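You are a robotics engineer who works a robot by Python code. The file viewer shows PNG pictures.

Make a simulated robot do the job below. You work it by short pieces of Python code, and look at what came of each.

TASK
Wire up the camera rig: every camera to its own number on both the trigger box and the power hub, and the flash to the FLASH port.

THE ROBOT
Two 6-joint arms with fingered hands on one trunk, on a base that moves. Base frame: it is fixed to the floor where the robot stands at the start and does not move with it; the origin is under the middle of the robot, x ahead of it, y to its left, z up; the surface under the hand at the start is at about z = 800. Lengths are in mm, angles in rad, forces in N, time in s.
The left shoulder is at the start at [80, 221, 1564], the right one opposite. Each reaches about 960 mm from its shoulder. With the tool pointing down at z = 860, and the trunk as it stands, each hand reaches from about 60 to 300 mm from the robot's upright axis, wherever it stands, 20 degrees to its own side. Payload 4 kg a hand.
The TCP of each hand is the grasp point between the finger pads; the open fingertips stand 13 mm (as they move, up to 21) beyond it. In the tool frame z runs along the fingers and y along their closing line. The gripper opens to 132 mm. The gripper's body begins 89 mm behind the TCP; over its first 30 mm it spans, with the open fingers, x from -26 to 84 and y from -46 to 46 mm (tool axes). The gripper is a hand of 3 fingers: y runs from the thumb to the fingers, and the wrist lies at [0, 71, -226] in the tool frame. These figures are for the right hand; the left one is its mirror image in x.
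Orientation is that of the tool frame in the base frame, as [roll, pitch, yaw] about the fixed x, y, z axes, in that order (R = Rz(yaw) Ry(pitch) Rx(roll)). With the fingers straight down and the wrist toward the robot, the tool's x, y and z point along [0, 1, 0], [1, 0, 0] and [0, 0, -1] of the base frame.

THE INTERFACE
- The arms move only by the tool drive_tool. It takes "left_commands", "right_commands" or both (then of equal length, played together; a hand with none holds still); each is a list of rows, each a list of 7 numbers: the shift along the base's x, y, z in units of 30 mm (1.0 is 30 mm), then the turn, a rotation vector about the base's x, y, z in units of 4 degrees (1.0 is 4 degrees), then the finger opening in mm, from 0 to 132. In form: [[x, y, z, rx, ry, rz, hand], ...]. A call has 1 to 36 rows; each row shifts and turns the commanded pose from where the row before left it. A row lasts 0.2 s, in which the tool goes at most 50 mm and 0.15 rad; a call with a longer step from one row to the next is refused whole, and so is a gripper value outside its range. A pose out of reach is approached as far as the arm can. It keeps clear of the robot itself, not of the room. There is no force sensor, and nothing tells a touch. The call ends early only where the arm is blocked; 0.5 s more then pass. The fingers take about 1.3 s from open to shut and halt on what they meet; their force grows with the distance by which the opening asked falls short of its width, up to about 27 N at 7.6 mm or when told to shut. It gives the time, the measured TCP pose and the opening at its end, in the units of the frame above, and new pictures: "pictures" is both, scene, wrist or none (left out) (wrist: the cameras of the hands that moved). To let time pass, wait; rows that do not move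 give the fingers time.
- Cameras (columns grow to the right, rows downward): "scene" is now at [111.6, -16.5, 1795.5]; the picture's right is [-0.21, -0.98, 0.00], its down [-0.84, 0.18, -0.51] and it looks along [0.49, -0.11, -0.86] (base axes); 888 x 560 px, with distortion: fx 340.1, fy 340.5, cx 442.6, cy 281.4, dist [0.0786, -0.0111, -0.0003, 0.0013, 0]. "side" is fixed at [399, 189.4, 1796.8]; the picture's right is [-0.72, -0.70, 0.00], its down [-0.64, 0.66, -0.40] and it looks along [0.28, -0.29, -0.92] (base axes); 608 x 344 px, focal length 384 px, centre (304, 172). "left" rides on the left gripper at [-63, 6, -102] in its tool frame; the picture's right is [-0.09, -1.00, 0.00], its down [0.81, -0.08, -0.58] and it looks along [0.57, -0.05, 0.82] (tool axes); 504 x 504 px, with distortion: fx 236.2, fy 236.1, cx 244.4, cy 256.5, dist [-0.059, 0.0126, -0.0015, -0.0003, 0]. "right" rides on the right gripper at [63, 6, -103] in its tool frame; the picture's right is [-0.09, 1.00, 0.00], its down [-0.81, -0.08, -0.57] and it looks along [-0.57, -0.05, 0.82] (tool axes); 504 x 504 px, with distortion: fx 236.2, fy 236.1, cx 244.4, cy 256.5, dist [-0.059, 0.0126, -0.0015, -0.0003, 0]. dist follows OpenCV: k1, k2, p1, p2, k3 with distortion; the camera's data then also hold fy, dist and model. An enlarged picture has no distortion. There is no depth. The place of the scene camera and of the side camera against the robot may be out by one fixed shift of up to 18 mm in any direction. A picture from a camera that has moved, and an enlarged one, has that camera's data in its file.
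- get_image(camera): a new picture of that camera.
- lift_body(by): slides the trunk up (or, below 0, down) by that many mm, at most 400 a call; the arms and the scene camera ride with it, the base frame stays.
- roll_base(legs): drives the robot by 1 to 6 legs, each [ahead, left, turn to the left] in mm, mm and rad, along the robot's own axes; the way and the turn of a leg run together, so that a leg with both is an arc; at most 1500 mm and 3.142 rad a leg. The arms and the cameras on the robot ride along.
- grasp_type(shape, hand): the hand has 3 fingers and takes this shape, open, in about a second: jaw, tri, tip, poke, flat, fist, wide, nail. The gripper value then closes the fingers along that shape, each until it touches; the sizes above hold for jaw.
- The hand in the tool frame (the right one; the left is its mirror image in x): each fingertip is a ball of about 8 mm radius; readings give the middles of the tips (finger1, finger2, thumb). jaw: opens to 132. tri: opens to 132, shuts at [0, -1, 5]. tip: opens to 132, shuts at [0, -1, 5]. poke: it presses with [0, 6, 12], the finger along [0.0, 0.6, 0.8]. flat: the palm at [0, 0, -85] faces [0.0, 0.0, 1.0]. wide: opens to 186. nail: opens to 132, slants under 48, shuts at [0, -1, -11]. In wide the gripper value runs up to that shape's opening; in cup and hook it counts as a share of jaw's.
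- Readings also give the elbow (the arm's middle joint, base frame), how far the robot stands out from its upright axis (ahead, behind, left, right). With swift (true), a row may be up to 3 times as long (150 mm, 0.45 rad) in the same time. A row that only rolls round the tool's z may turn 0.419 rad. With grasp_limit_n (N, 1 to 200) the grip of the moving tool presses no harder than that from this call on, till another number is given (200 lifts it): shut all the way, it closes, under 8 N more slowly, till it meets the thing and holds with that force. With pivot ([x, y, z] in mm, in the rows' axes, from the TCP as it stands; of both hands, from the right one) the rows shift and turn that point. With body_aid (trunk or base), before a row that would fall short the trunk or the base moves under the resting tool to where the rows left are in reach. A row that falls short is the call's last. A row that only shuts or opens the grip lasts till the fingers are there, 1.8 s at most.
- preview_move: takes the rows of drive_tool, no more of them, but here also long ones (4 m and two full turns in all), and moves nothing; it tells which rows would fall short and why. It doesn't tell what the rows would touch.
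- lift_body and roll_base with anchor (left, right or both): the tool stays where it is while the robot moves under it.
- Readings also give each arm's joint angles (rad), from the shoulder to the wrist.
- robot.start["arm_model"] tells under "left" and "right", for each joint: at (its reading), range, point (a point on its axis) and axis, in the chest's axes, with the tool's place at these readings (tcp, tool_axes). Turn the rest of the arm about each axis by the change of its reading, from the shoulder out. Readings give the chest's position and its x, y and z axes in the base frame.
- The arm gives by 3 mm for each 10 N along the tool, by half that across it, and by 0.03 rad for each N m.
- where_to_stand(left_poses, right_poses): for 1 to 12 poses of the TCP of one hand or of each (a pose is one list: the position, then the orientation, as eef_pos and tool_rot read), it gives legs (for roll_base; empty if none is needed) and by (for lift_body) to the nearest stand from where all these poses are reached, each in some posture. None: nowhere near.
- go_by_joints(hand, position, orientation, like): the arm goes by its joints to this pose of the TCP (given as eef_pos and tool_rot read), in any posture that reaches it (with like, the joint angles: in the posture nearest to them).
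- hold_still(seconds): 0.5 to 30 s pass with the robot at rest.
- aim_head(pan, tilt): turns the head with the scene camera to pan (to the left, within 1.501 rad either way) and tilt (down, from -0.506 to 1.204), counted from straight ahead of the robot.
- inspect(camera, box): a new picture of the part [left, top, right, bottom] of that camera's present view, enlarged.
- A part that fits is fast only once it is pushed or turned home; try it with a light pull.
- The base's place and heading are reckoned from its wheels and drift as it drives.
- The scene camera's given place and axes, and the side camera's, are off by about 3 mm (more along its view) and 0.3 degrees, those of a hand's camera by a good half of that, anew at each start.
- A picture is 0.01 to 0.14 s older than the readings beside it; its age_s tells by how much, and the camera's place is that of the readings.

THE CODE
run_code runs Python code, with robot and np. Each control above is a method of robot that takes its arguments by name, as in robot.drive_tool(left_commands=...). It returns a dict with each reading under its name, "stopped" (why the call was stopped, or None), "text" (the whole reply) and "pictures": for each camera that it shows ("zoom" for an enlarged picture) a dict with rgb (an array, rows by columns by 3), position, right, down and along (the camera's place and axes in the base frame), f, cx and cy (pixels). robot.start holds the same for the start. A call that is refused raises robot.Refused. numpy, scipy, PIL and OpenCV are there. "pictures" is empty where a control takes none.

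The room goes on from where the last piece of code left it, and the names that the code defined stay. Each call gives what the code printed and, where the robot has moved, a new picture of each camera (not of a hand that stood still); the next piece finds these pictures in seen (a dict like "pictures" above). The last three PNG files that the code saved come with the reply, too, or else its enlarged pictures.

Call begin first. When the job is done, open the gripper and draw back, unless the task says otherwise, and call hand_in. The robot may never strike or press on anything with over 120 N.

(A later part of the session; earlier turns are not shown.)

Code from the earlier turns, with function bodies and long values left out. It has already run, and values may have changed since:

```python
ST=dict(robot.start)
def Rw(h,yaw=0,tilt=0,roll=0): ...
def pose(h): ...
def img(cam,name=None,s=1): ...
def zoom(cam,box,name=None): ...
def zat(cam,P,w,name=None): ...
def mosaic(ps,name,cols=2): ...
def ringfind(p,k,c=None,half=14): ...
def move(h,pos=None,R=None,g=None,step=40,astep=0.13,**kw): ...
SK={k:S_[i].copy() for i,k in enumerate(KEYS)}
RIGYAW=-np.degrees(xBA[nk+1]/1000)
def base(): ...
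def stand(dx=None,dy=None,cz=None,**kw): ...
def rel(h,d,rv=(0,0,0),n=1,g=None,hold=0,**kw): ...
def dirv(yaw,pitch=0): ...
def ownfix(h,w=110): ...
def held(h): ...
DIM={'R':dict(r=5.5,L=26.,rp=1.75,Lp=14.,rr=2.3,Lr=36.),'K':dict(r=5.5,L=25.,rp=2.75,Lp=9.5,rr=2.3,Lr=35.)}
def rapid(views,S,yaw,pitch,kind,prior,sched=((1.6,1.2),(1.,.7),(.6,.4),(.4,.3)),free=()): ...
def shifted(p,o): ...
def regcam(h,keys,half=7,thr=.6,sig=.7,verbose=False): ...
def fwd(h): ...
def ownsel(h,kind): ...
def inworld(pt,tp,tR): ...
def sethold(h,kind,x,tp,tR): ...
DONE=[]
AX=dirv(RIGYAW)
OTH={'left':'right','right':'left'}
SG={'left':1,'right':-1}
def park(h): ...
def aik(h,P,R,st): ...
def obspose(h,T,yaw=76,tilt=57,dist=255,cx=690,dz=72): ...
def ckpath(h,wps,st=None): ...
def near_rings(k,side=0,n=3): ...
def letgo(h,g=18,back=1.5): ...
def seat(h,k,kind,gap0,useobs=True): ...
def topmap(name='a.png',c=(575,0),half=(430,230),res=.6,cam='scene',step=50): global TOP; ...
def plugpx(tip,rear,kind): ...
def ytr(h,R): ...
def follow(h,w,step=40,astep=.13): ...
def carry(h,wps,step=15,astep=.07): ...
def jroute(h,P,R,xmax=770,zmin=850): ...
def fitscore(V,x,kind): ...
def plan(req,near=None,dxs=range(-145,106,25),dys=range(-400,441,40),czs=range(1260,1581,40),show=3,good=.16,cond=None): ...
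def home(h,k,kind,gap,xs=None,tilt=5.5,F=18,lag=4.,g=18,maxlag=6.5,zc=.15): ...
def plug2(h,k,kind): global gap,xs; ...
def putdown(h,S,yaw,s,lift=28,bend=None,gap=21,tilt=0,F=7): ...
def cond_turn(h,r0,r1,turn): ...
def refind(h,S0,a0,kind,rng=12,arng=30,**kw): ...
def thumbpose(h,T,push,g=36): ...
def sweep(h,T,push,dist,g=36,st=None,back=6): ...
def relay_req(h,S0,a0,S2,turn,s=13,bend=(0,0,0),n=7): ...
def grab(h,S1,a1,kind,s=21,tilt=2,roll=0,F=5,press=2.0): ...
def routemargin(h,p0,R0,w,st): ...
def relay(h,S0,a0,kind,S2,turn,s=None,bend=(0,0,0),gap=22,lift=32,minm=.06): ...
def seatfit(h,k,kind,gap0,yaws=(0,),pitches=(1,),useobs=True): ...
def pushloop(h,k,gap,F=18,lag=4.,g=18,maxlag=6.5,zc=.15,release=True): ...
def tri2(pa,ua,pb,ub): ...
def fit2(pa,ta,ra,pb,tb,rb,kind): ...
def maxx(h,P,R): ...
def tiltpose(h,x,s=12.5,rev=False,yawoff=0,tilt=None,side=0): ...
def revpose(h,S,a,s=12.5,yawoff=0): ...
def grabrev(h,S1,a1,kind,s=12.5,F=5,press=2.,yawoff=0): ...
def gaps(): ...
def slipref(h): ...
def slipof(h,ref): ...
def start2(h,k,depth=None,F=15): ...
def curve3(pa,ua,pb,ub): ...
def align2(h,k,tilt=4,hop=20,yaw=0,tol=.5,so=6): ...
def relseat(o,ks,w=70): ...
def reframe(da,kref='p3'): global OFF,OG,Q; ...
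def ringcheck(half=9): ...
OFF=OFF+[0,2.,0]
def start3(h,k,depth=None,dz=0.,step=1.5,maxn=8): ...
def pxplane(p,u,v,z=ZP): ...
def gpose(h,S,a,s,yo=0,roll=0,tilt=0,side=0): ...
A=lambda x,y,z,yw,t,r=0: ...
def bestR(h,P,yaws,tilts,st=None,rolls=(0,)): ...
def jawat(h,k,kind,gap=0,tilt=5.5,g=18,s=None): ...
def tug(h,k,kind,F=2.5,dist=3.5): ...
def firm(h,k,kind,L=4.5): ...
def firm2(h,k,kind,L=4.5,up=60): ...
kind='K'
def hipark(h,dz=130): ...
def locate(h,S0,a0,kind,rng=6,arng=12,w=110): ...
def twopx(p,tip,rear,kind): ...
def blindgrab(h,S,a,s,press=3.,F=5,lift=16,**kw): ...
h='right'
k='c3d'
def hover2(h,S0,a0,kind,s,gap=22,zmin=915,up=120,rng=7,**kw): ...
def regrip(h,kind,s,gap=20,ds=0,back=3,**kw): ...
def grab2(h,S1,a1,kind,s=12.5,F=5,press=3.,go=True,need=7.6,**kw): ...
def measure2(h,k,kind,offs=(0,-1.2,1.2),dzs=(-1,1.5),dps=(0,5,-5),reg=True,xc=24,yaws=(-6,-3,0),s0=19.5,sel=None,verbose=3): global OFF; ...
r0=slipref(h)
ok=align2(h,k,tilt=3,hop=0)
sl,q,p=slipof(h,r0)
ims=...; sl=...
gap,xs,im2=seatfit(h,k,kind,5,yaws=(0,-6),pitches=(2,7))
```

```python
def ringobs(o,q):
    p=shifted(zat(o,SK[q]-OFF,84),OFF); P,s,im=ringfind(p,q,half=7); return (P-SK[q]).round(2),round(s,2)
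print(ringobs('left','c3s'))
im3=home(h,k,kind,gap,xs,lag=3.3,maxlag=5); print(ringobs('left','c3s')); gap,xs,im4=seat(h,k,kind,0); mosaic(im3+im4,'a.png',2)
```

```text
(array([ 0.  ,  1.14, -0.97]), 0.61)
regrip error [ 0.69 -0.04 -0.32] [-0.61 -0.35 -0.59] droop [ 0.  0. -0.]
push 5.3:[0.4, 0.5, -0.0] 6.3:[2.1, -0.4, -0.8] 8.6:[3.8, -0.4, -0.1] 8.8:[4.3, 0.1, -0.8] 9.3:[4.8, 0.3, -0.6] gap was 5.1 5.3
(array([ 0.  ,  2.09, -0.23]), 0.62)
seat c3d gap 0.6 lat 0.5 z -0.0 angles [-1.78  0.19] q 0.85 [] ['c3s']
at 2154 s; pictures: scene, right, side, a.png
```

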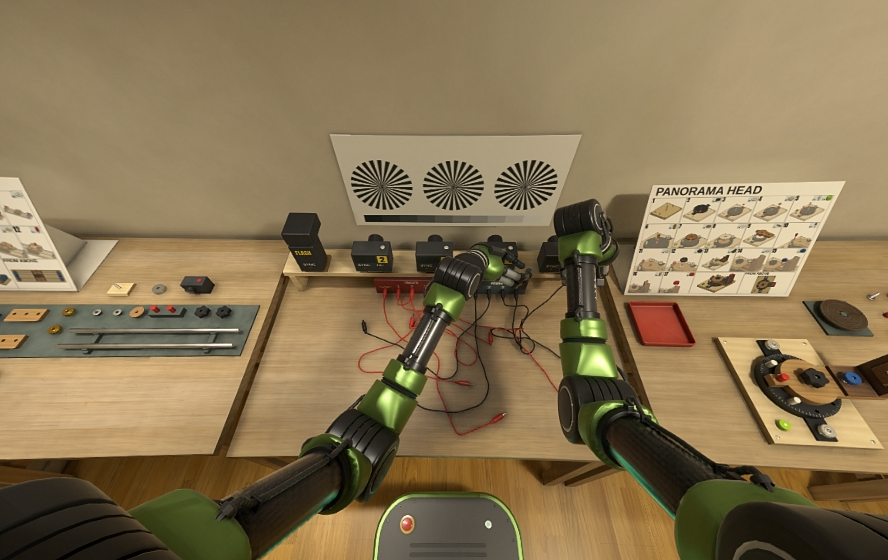

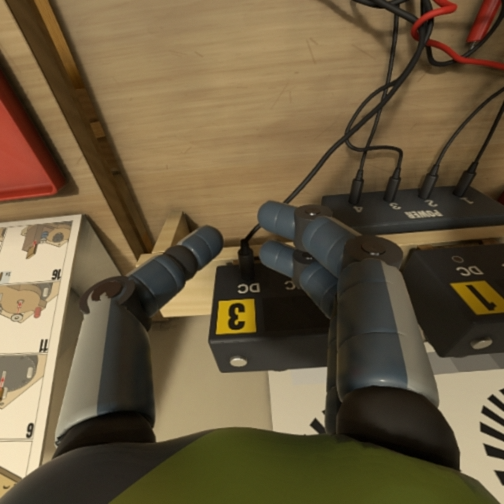

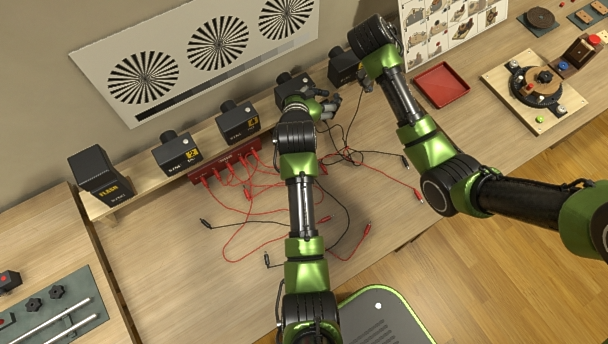

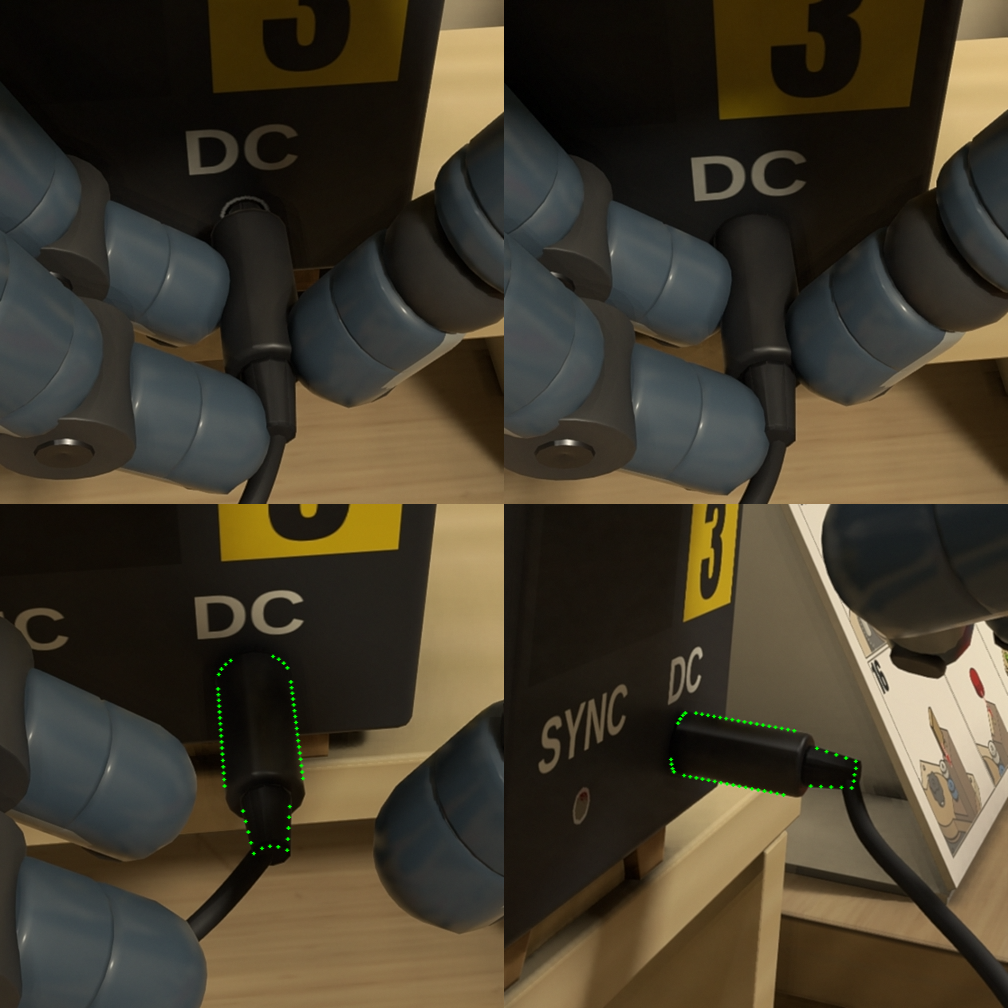

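```python
def bright(p,g=2.2):
    im=(p['rgb'] if isinstance(p,dict) else p).astype(np.float32)/255; m=np.percentile(im,70); return (np.clip((im/max(m,.05)*.55)**(1/1.2),0,1)*255).astype(np.uint8)
a=zat('left',SK[k]-OFF-8*AX,42); ims=firm(h,k,kind,L=4.8); b=zat('left',SK[k]-OFF-8*AX,42); gap,xs,im4=seat(h,k,kind,0); mosaic([bright(a),bright(b),ims[2]],'a.png',3)
```

```text
c3d push moved [ 0.25 -0.83  0.8 ] pull moved [-1.61  1.28  0.22] gap 5.5
seat c3d gap 0.8 lat 1.0 z 0.1 angles [-2.35  0.88] q 0.87 [] ['c3s']
at 2174 s; pictures: scene, side, a.png
```

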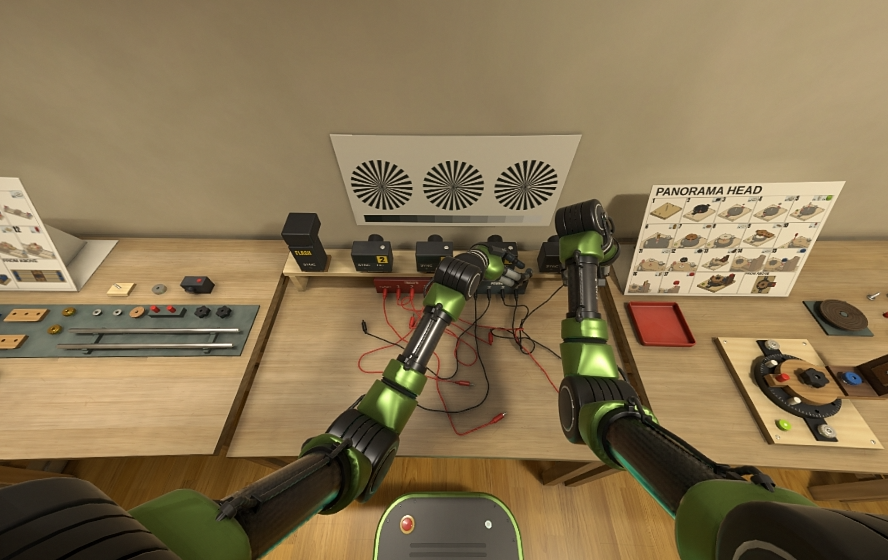

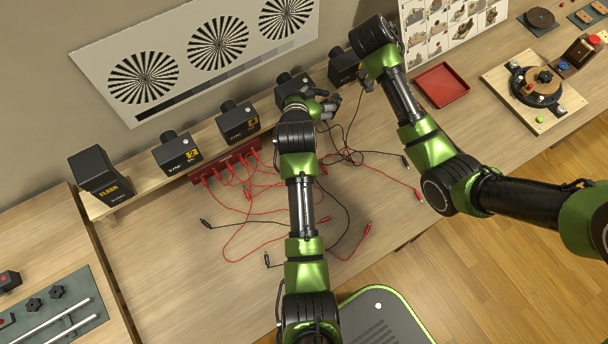

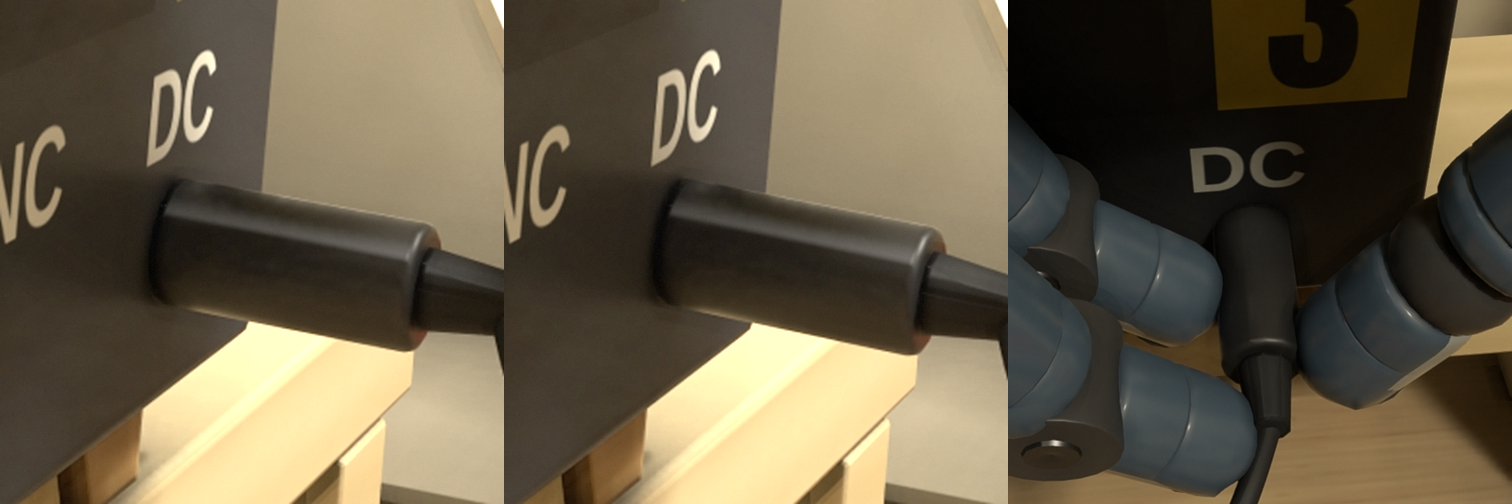

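```python
DONE.append('c3d')
def finish2(h):
    o=OTH[h]; move(o,pose(o)[0]+[-70,SG[o]*70,55],Rw(o,-SG[o]*50,42)); park(o)
    move(h,pose(h)[0]+[-60,0,50],Rw(h,0,20)); park(h)
finish2(h); topmap('c.png',c=(610,-150),half=(230,210),res=.28)
pb=zat('scene',[660,-170,830],110); pc=zat('side',[660,-170,830],100); mosaic([pb,pc],'b.png',1)
```

```text
at 2182 s; pictures: scene, right, left, side, c.png, b.png
```

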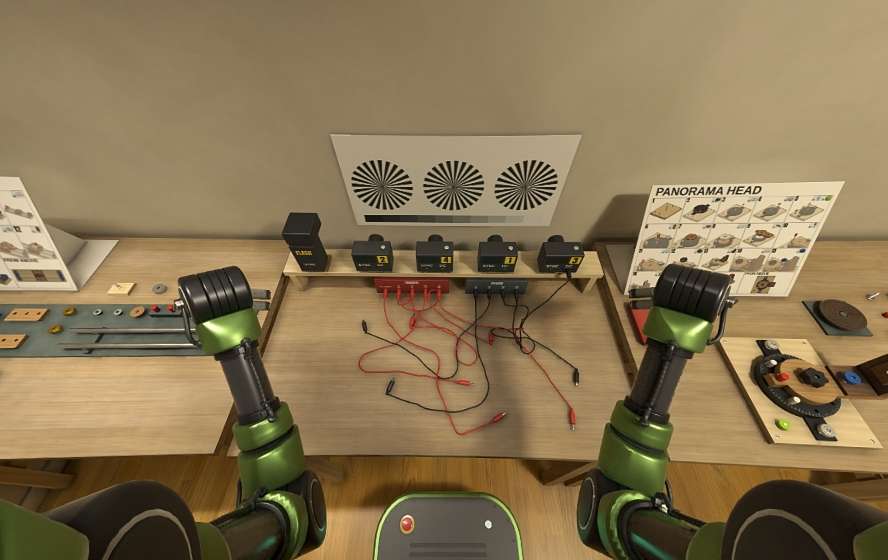

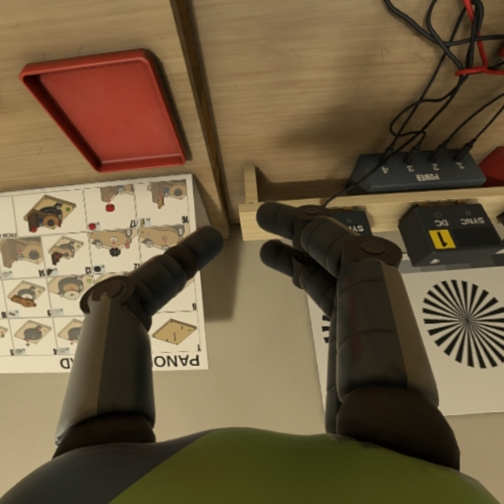

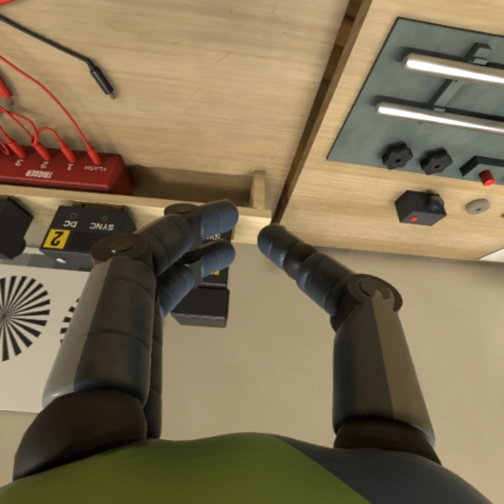

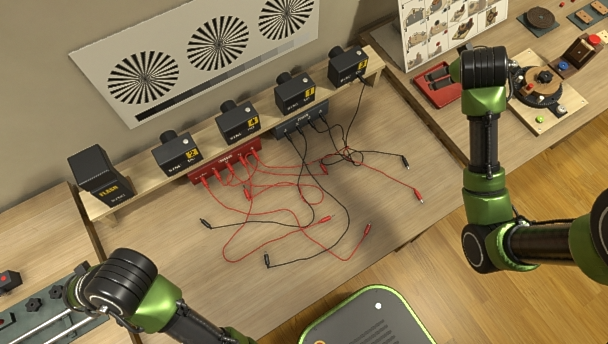

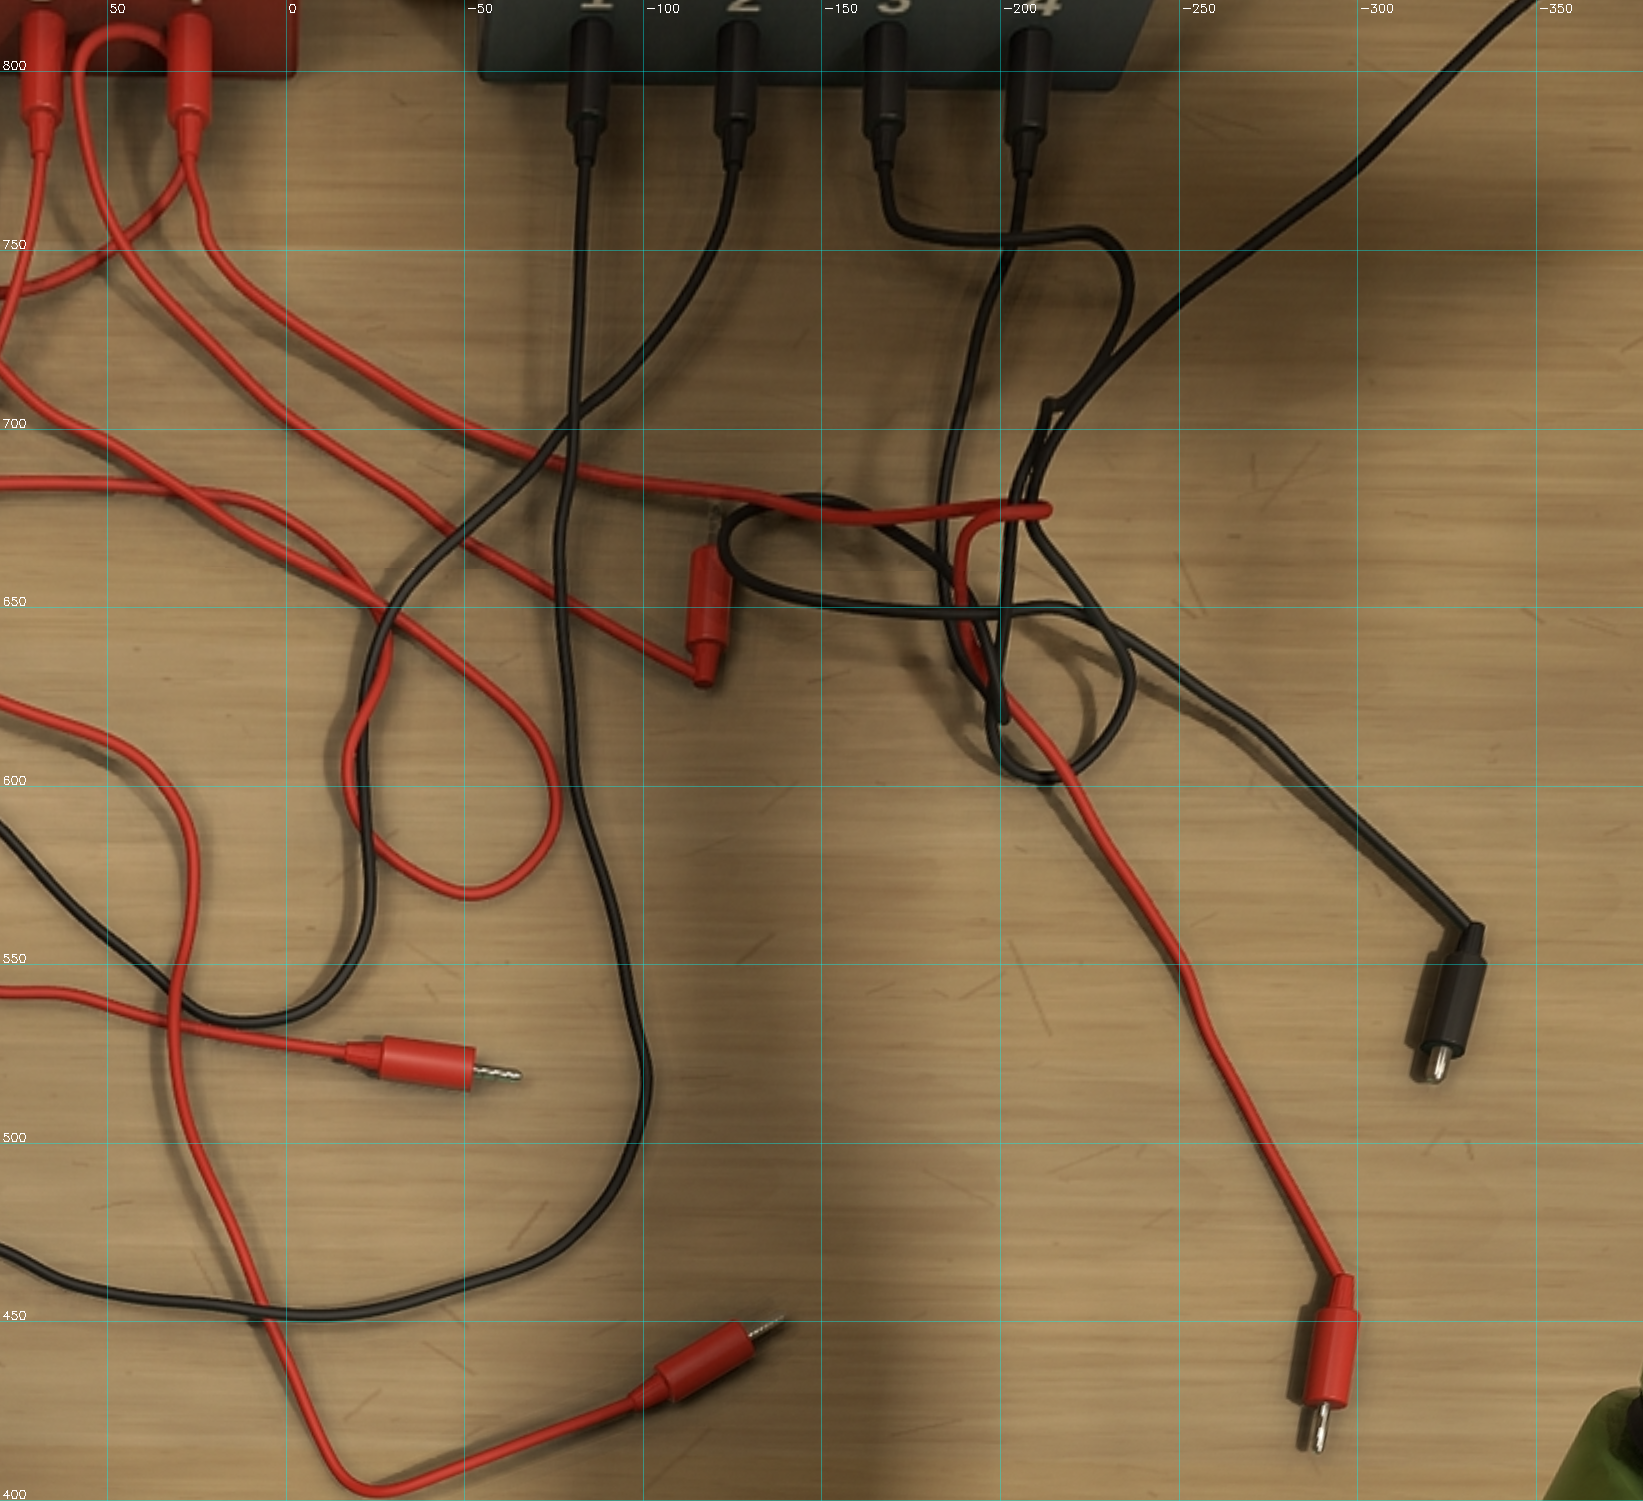

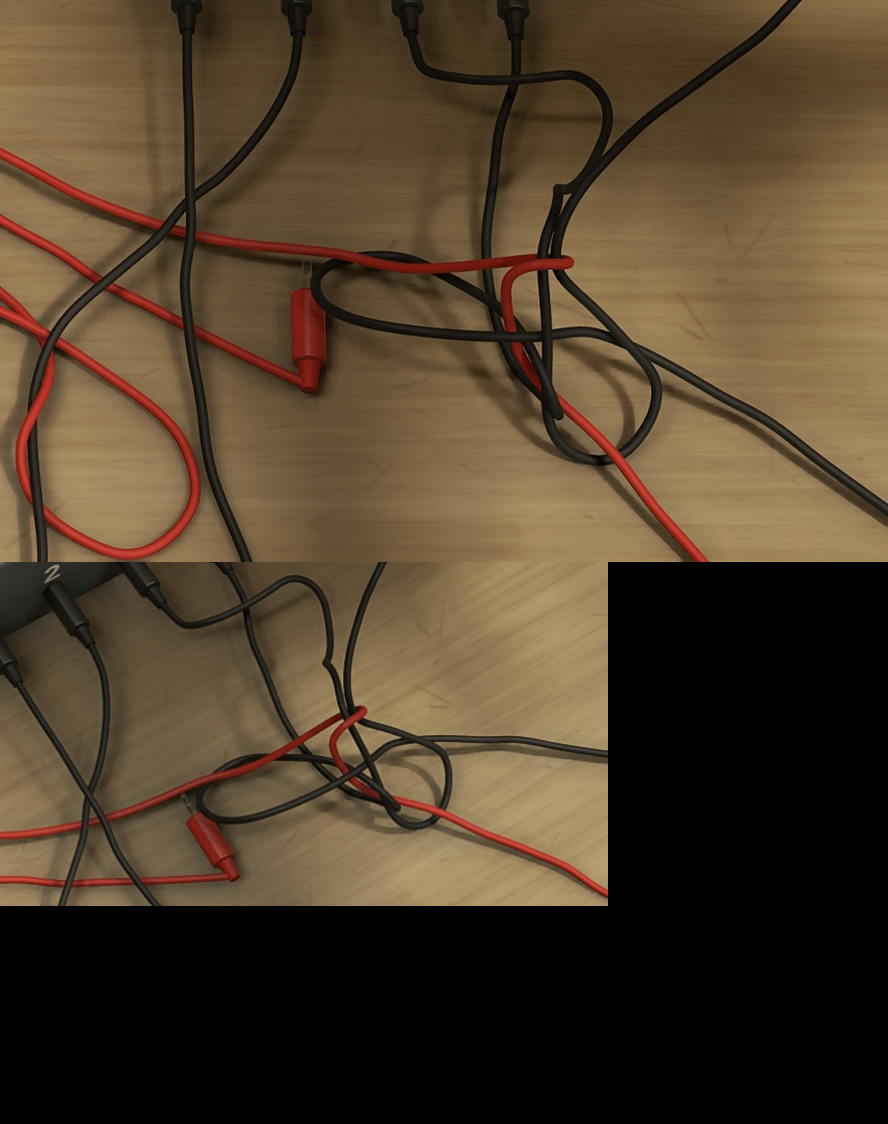

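```python
h='left'; kind='K'
S0,a0=plugpx((1437,1082),(1474,925),'K'); print(S0,a0); a0=a0%360
P,R=gpose(h,S0,a0,12.5)
wp=[A(500,-335,830,185,5),A(425,-350,885,200,15)]; wq=[A(440,-290,880,160,10),A(480,-215,850,100,5),A(535,-163,830,52,0),A(535,-163,800,52,0)]
req=[(h,P,R),(h,P+[0,0,60],R)]+[(h,*a) for a in wp+wq]
st,m=plan(req,dxs=range(-145,106,25)); print([float(round(aik(*r,st)[0],2)) for r in req],[float(round(aik(*r,st)[1][6],2)) for r in req])
```

```text
[ 528.65 -329.63] 166.73914079581516
plan [(0.11, [105, -280, 1580]), (0.07, [80, -200, 1540]), (0.08, [80, -320, 1580])]
[0.16, 0.39, 0.36, 0.17, 0.24, 0.11, 0.17, 0.14] [1.35, 1.56, 1.88, 2.4, 1.69, 0.63, -0.3, -0.27]
at 2182 s; pictures: none, as the robot has not moved
```

```python
stand(100,-270,1570); S1,a1,im=hover2(h,S0,a0,kind,12.5,gap=21,up=70,zmin=900)
gi=grab2(h,S1,a1,kind,s=12.5); mosaic([im]+gi[1:],'a.png',3)
```

```text
base [  96.4  -263.04    0.  ] chest [  99.53 -265.37 1569.8 ]
path 0.14 [-0.51  0.35  0.    0.69  0.85 -1.    1.38]
found [ 526.92 -323.64  806.1 ] 165.2 0.98 edges [0.99]
grab [ 528.21 -323.89  806.1 ] 164.8 0.96 0.99 [ -0.44   1.47 -11.65]
grab [ 527.33 -323.01  806.1 ] 164.9 0.96 0.99 [-0.73  0.92 -8.54]
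grab [ 527.16 -322.4   806.1 ] 164.8 0.96 0.98 [ 1.53  0.31 -5.69]
grab [ 528.15 -324.05  806.1 ] 165.0 0.93 0.99 [ 0.25  0.44 -6.37]
down [ 539.31 -326.21  797.5 ]
shut [ 539.36 -325.58  796.8 ] 10.2
gap 8.6
at 2212 s; pictures: scene, right, left, side, a.png
```

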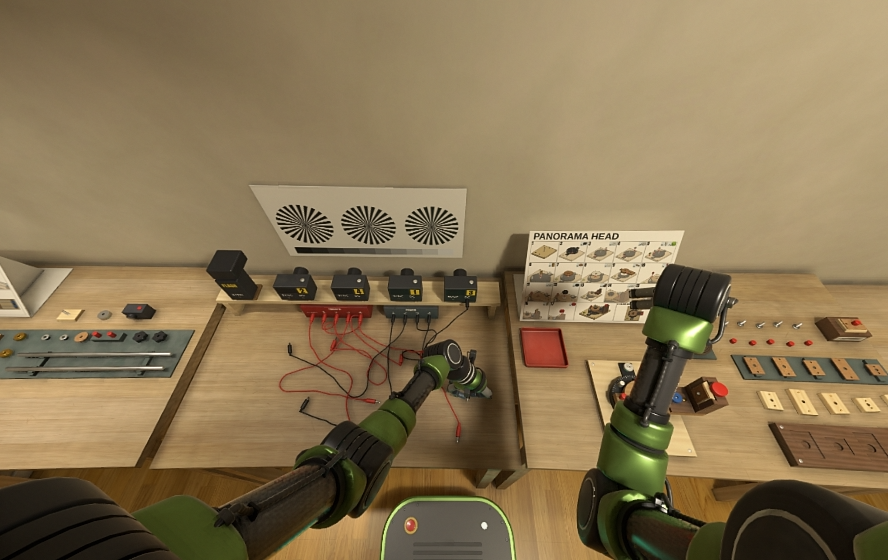

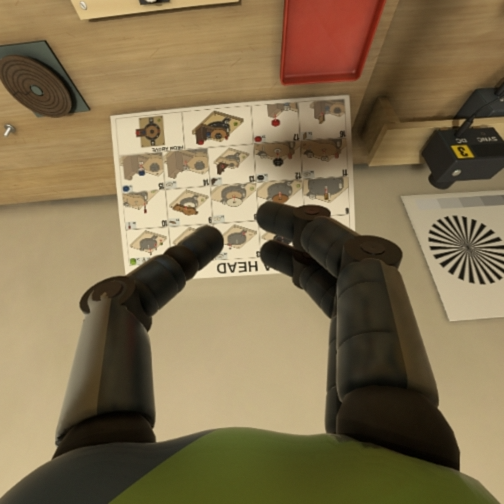

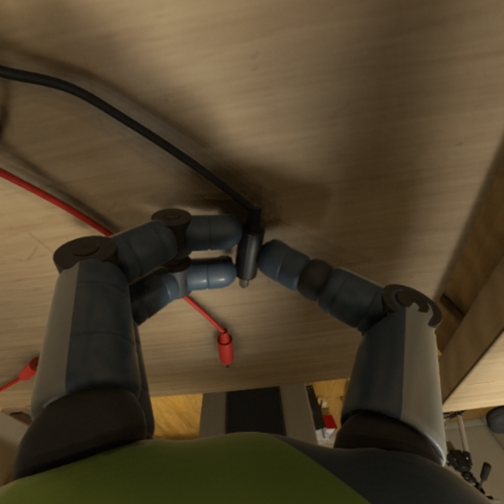

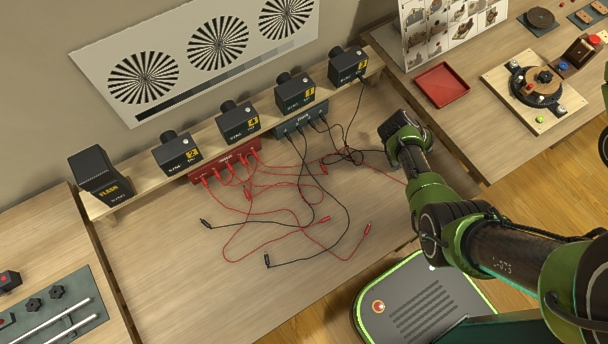

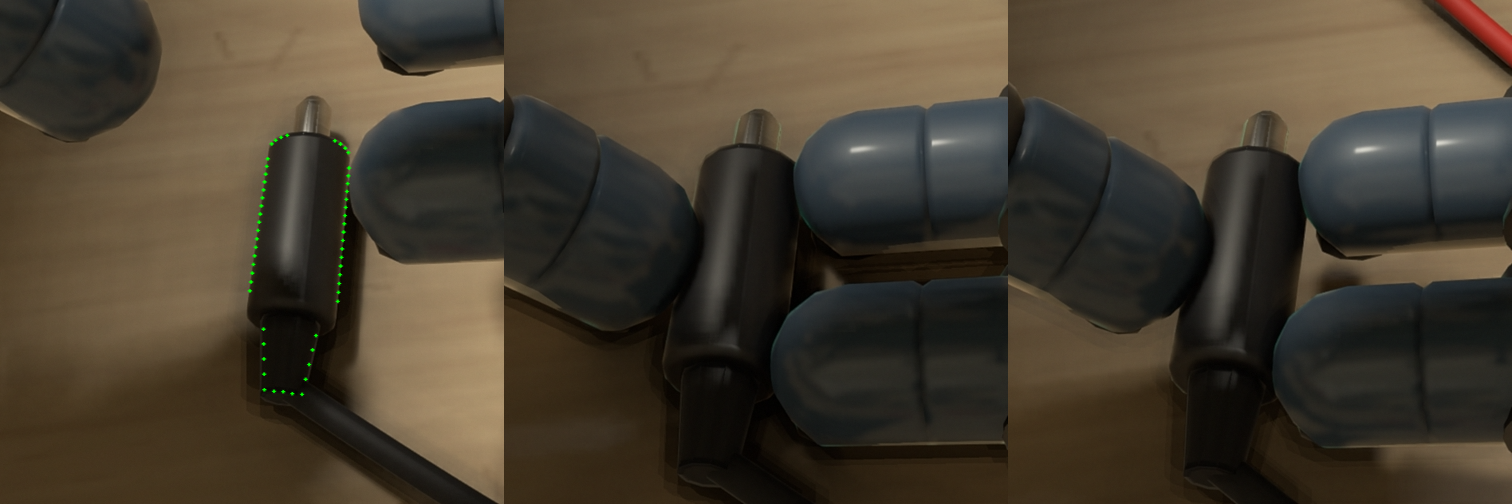

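```python
rel(h,[0,0,0],g=0,grasp_limit_n=6); ims=[]
def kn(c=(640,-190,820),w=120): return zat('side',np.array(c,float),w)
for a in [A(505,-345,825,195,3),A(475,-365,835,205,6),A(450,-380,845,210,8)]:
    m=ckpath(h,[a])[0]
    if m<0: print('reach',m); break
    ok=carry(h,[a],step=6); ims.append(kn())
    if not ok: break
mosaic(ims+[ownfix(h)],'a.png',2)
```

```text
carried to [ 505.23 -345.19  823.6 ] 7.6
carried to [ 475.8  -363.86  835.6 ] 7.6
carried to [ 449.02 -379.42  843.6 ] 7.6
at 2219 s; pictures: scene, left, side, a.png
```

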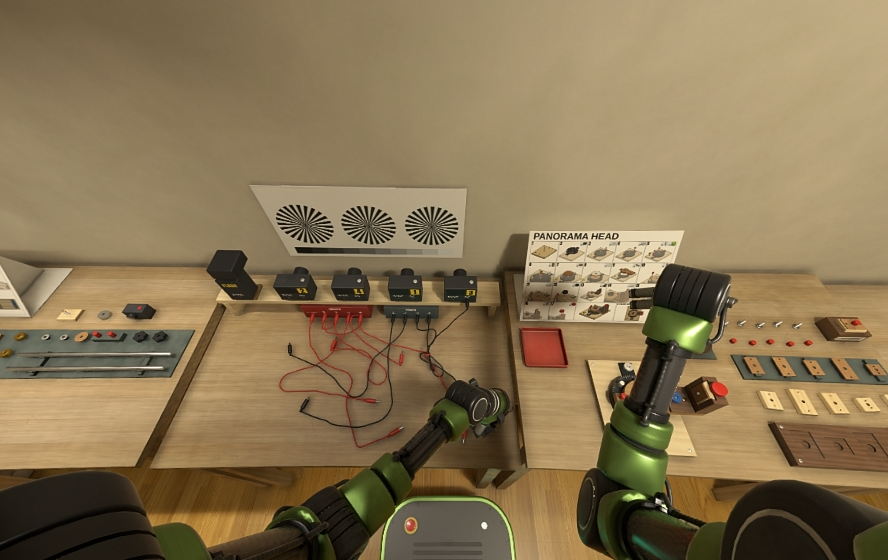

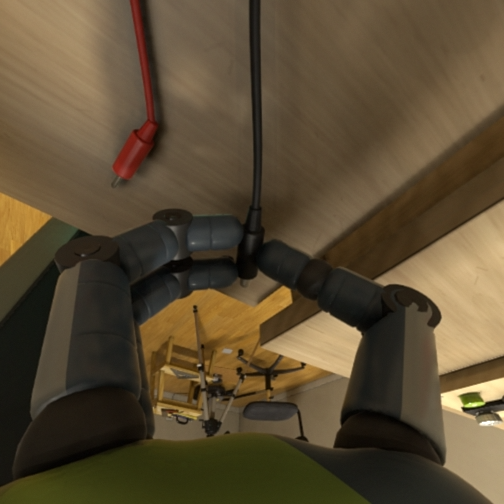

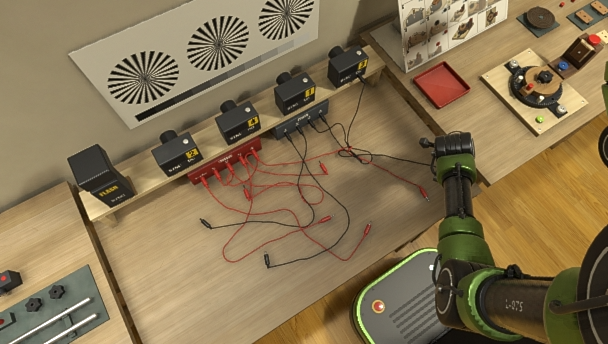

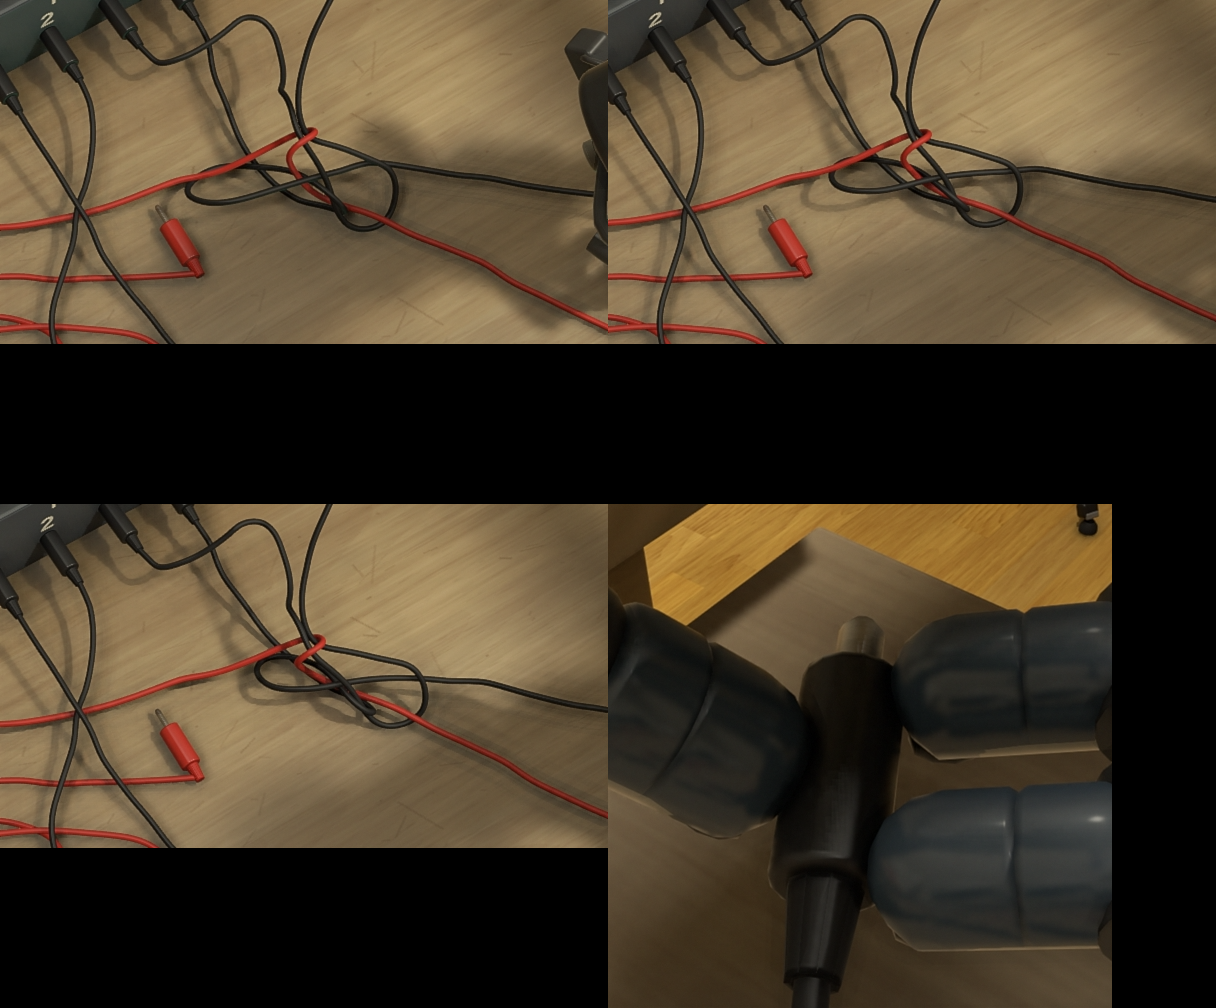

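```python
ok=carry(h,[A(462,-366,815,196,0,1.5),A(462,-366,800.5,196,0,1.5)],step=8); rel(h,[0,0,0],g=21,hold=2); rel(h,[0,0,14],n=2,hold=2); im=img(h)
rel(h,[0,0,80],n=3); b=base(); follow(h,jroute(h,np.array([b[0]+520,b[1]+420,1200]),Rw(h,0,30),zmin=915))
topmap('c.png',c=(600,-180),half=(250,220),res=.3)
```

```text
carried to [ 463.75 -367.2   800.6 ] 7.5
at 2238 s; pictures: scene, left, side, c.png
```

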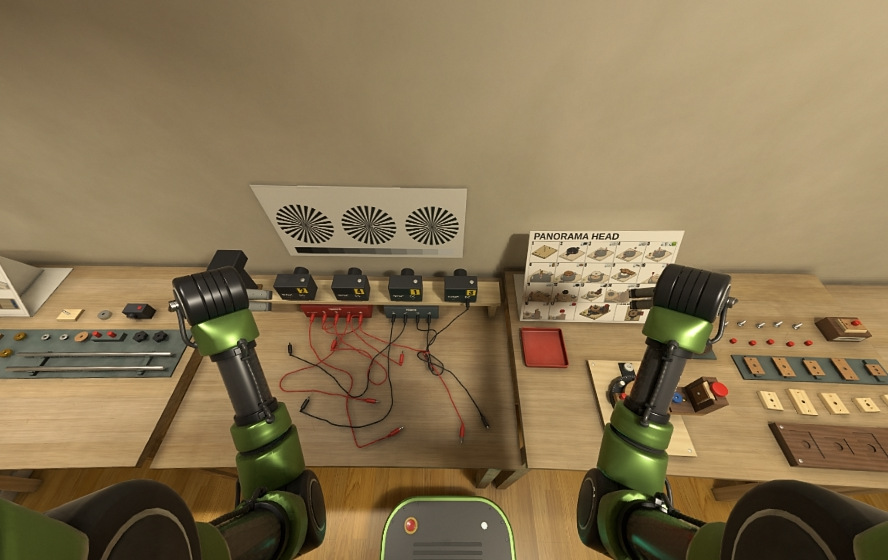

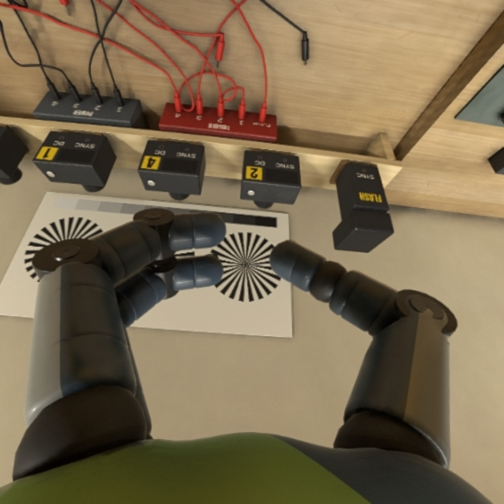

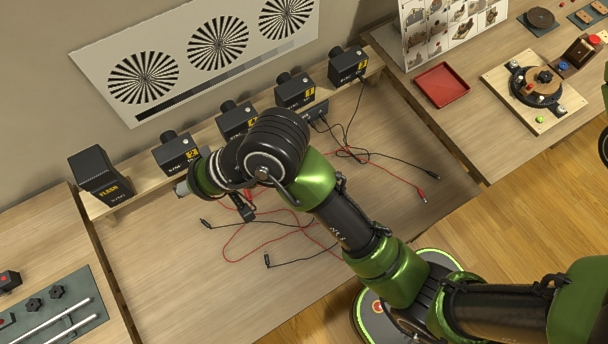

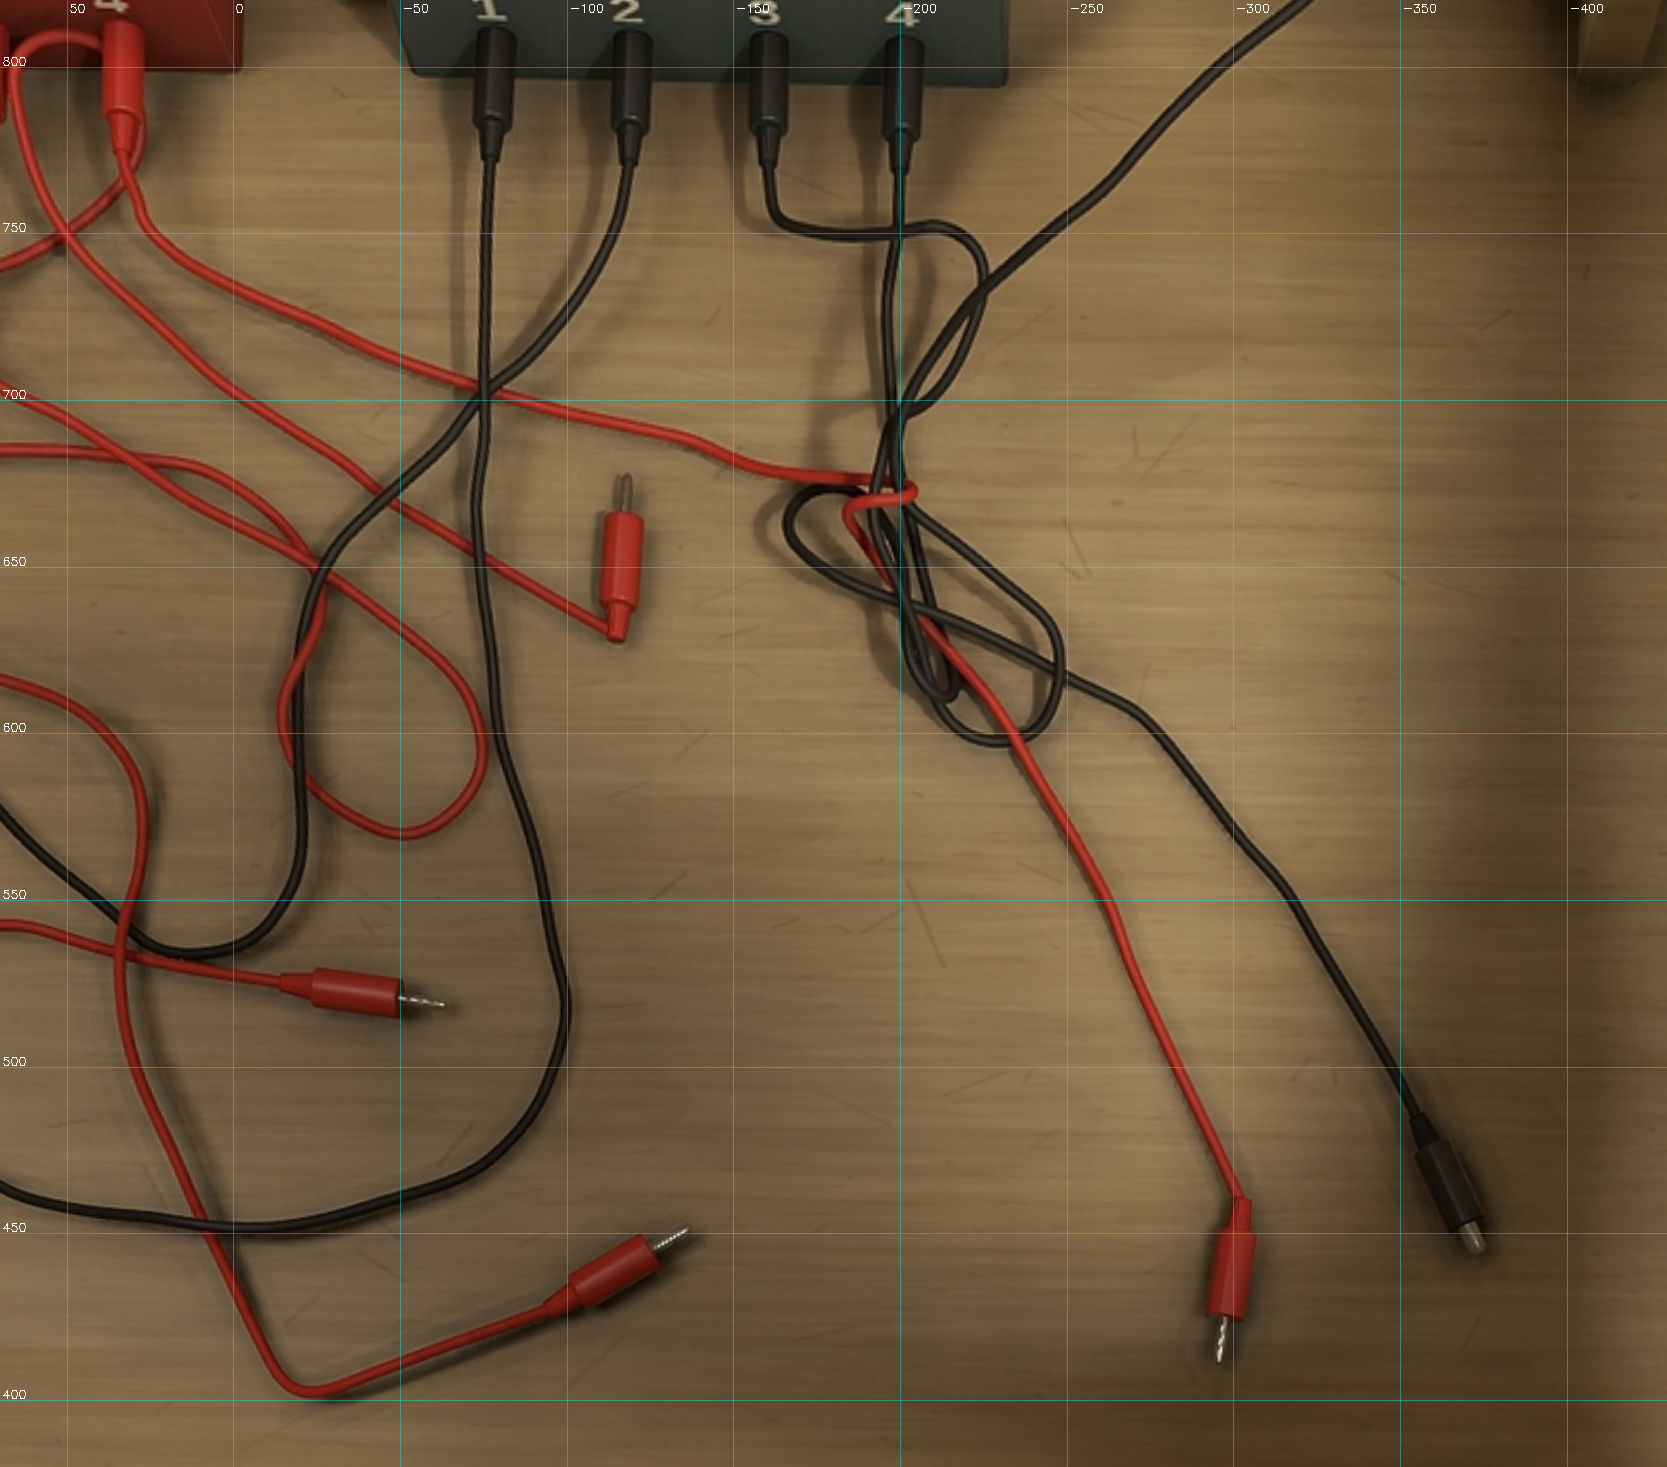

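```python
h='left';k='c1s';kind='R'
S0,a0=plugpx((626,474),(616,641),'R'); print(S0,a0)
def req_cam(h,k):
    R=Rw(h,RIGYAW,3); return [(h,SK[k]+[-22,0,-7],R),(h,SK[k]+[-22,0,5],R),(h,SK[k]+[-75,0,0],Rw(h,-12*SG[h],5)),(h,SK[k]+[-55,0,45],Rw(h,RIGYAW,6)),(OTH[h],*obspose(OTH[h],SK[k],dz=80,cx=700))]
P,R=gpose(h,S0,a0,19.5,tilt=1.5); req=[(h,P,R),(h,P+[-15,0,100],R)]+req_cam(h,k)
st,m=plan(req); print([float(round(aik(*r,st)[0],2)) for r in req])
```

```text
[ 666.41 -122.06] -3.4267931572904904
plan [(0.22, [105, -280, 1500]), (0.17, [105, -240, 1500]), (0.16, [105, -280, 1460])]
[0.31, 0.25, 0.22, 0.25, 0.43, 0.26, 0.32]
at 2238 s; pictures: none, as the robot has not moved
```

```python
stand(100,-270,1495); S1,a1,im=hover2(h,S0,a0,kind,19.5,gap=20,up=100,tilt=1.5)
```

```text
base [ 100.84 -269.89    0.01] chest [ 103.14 -270.05 1495.6 ]
path 0.23 [-0.31  0.34  0.    0.95 -0.71 -1.51 -1.18]
found [ 664.67 -120.53  806.1 ] -4.1 0.95 edges [0.93]
at 2245 s; pictures: scene, right, left, side, a.png
```

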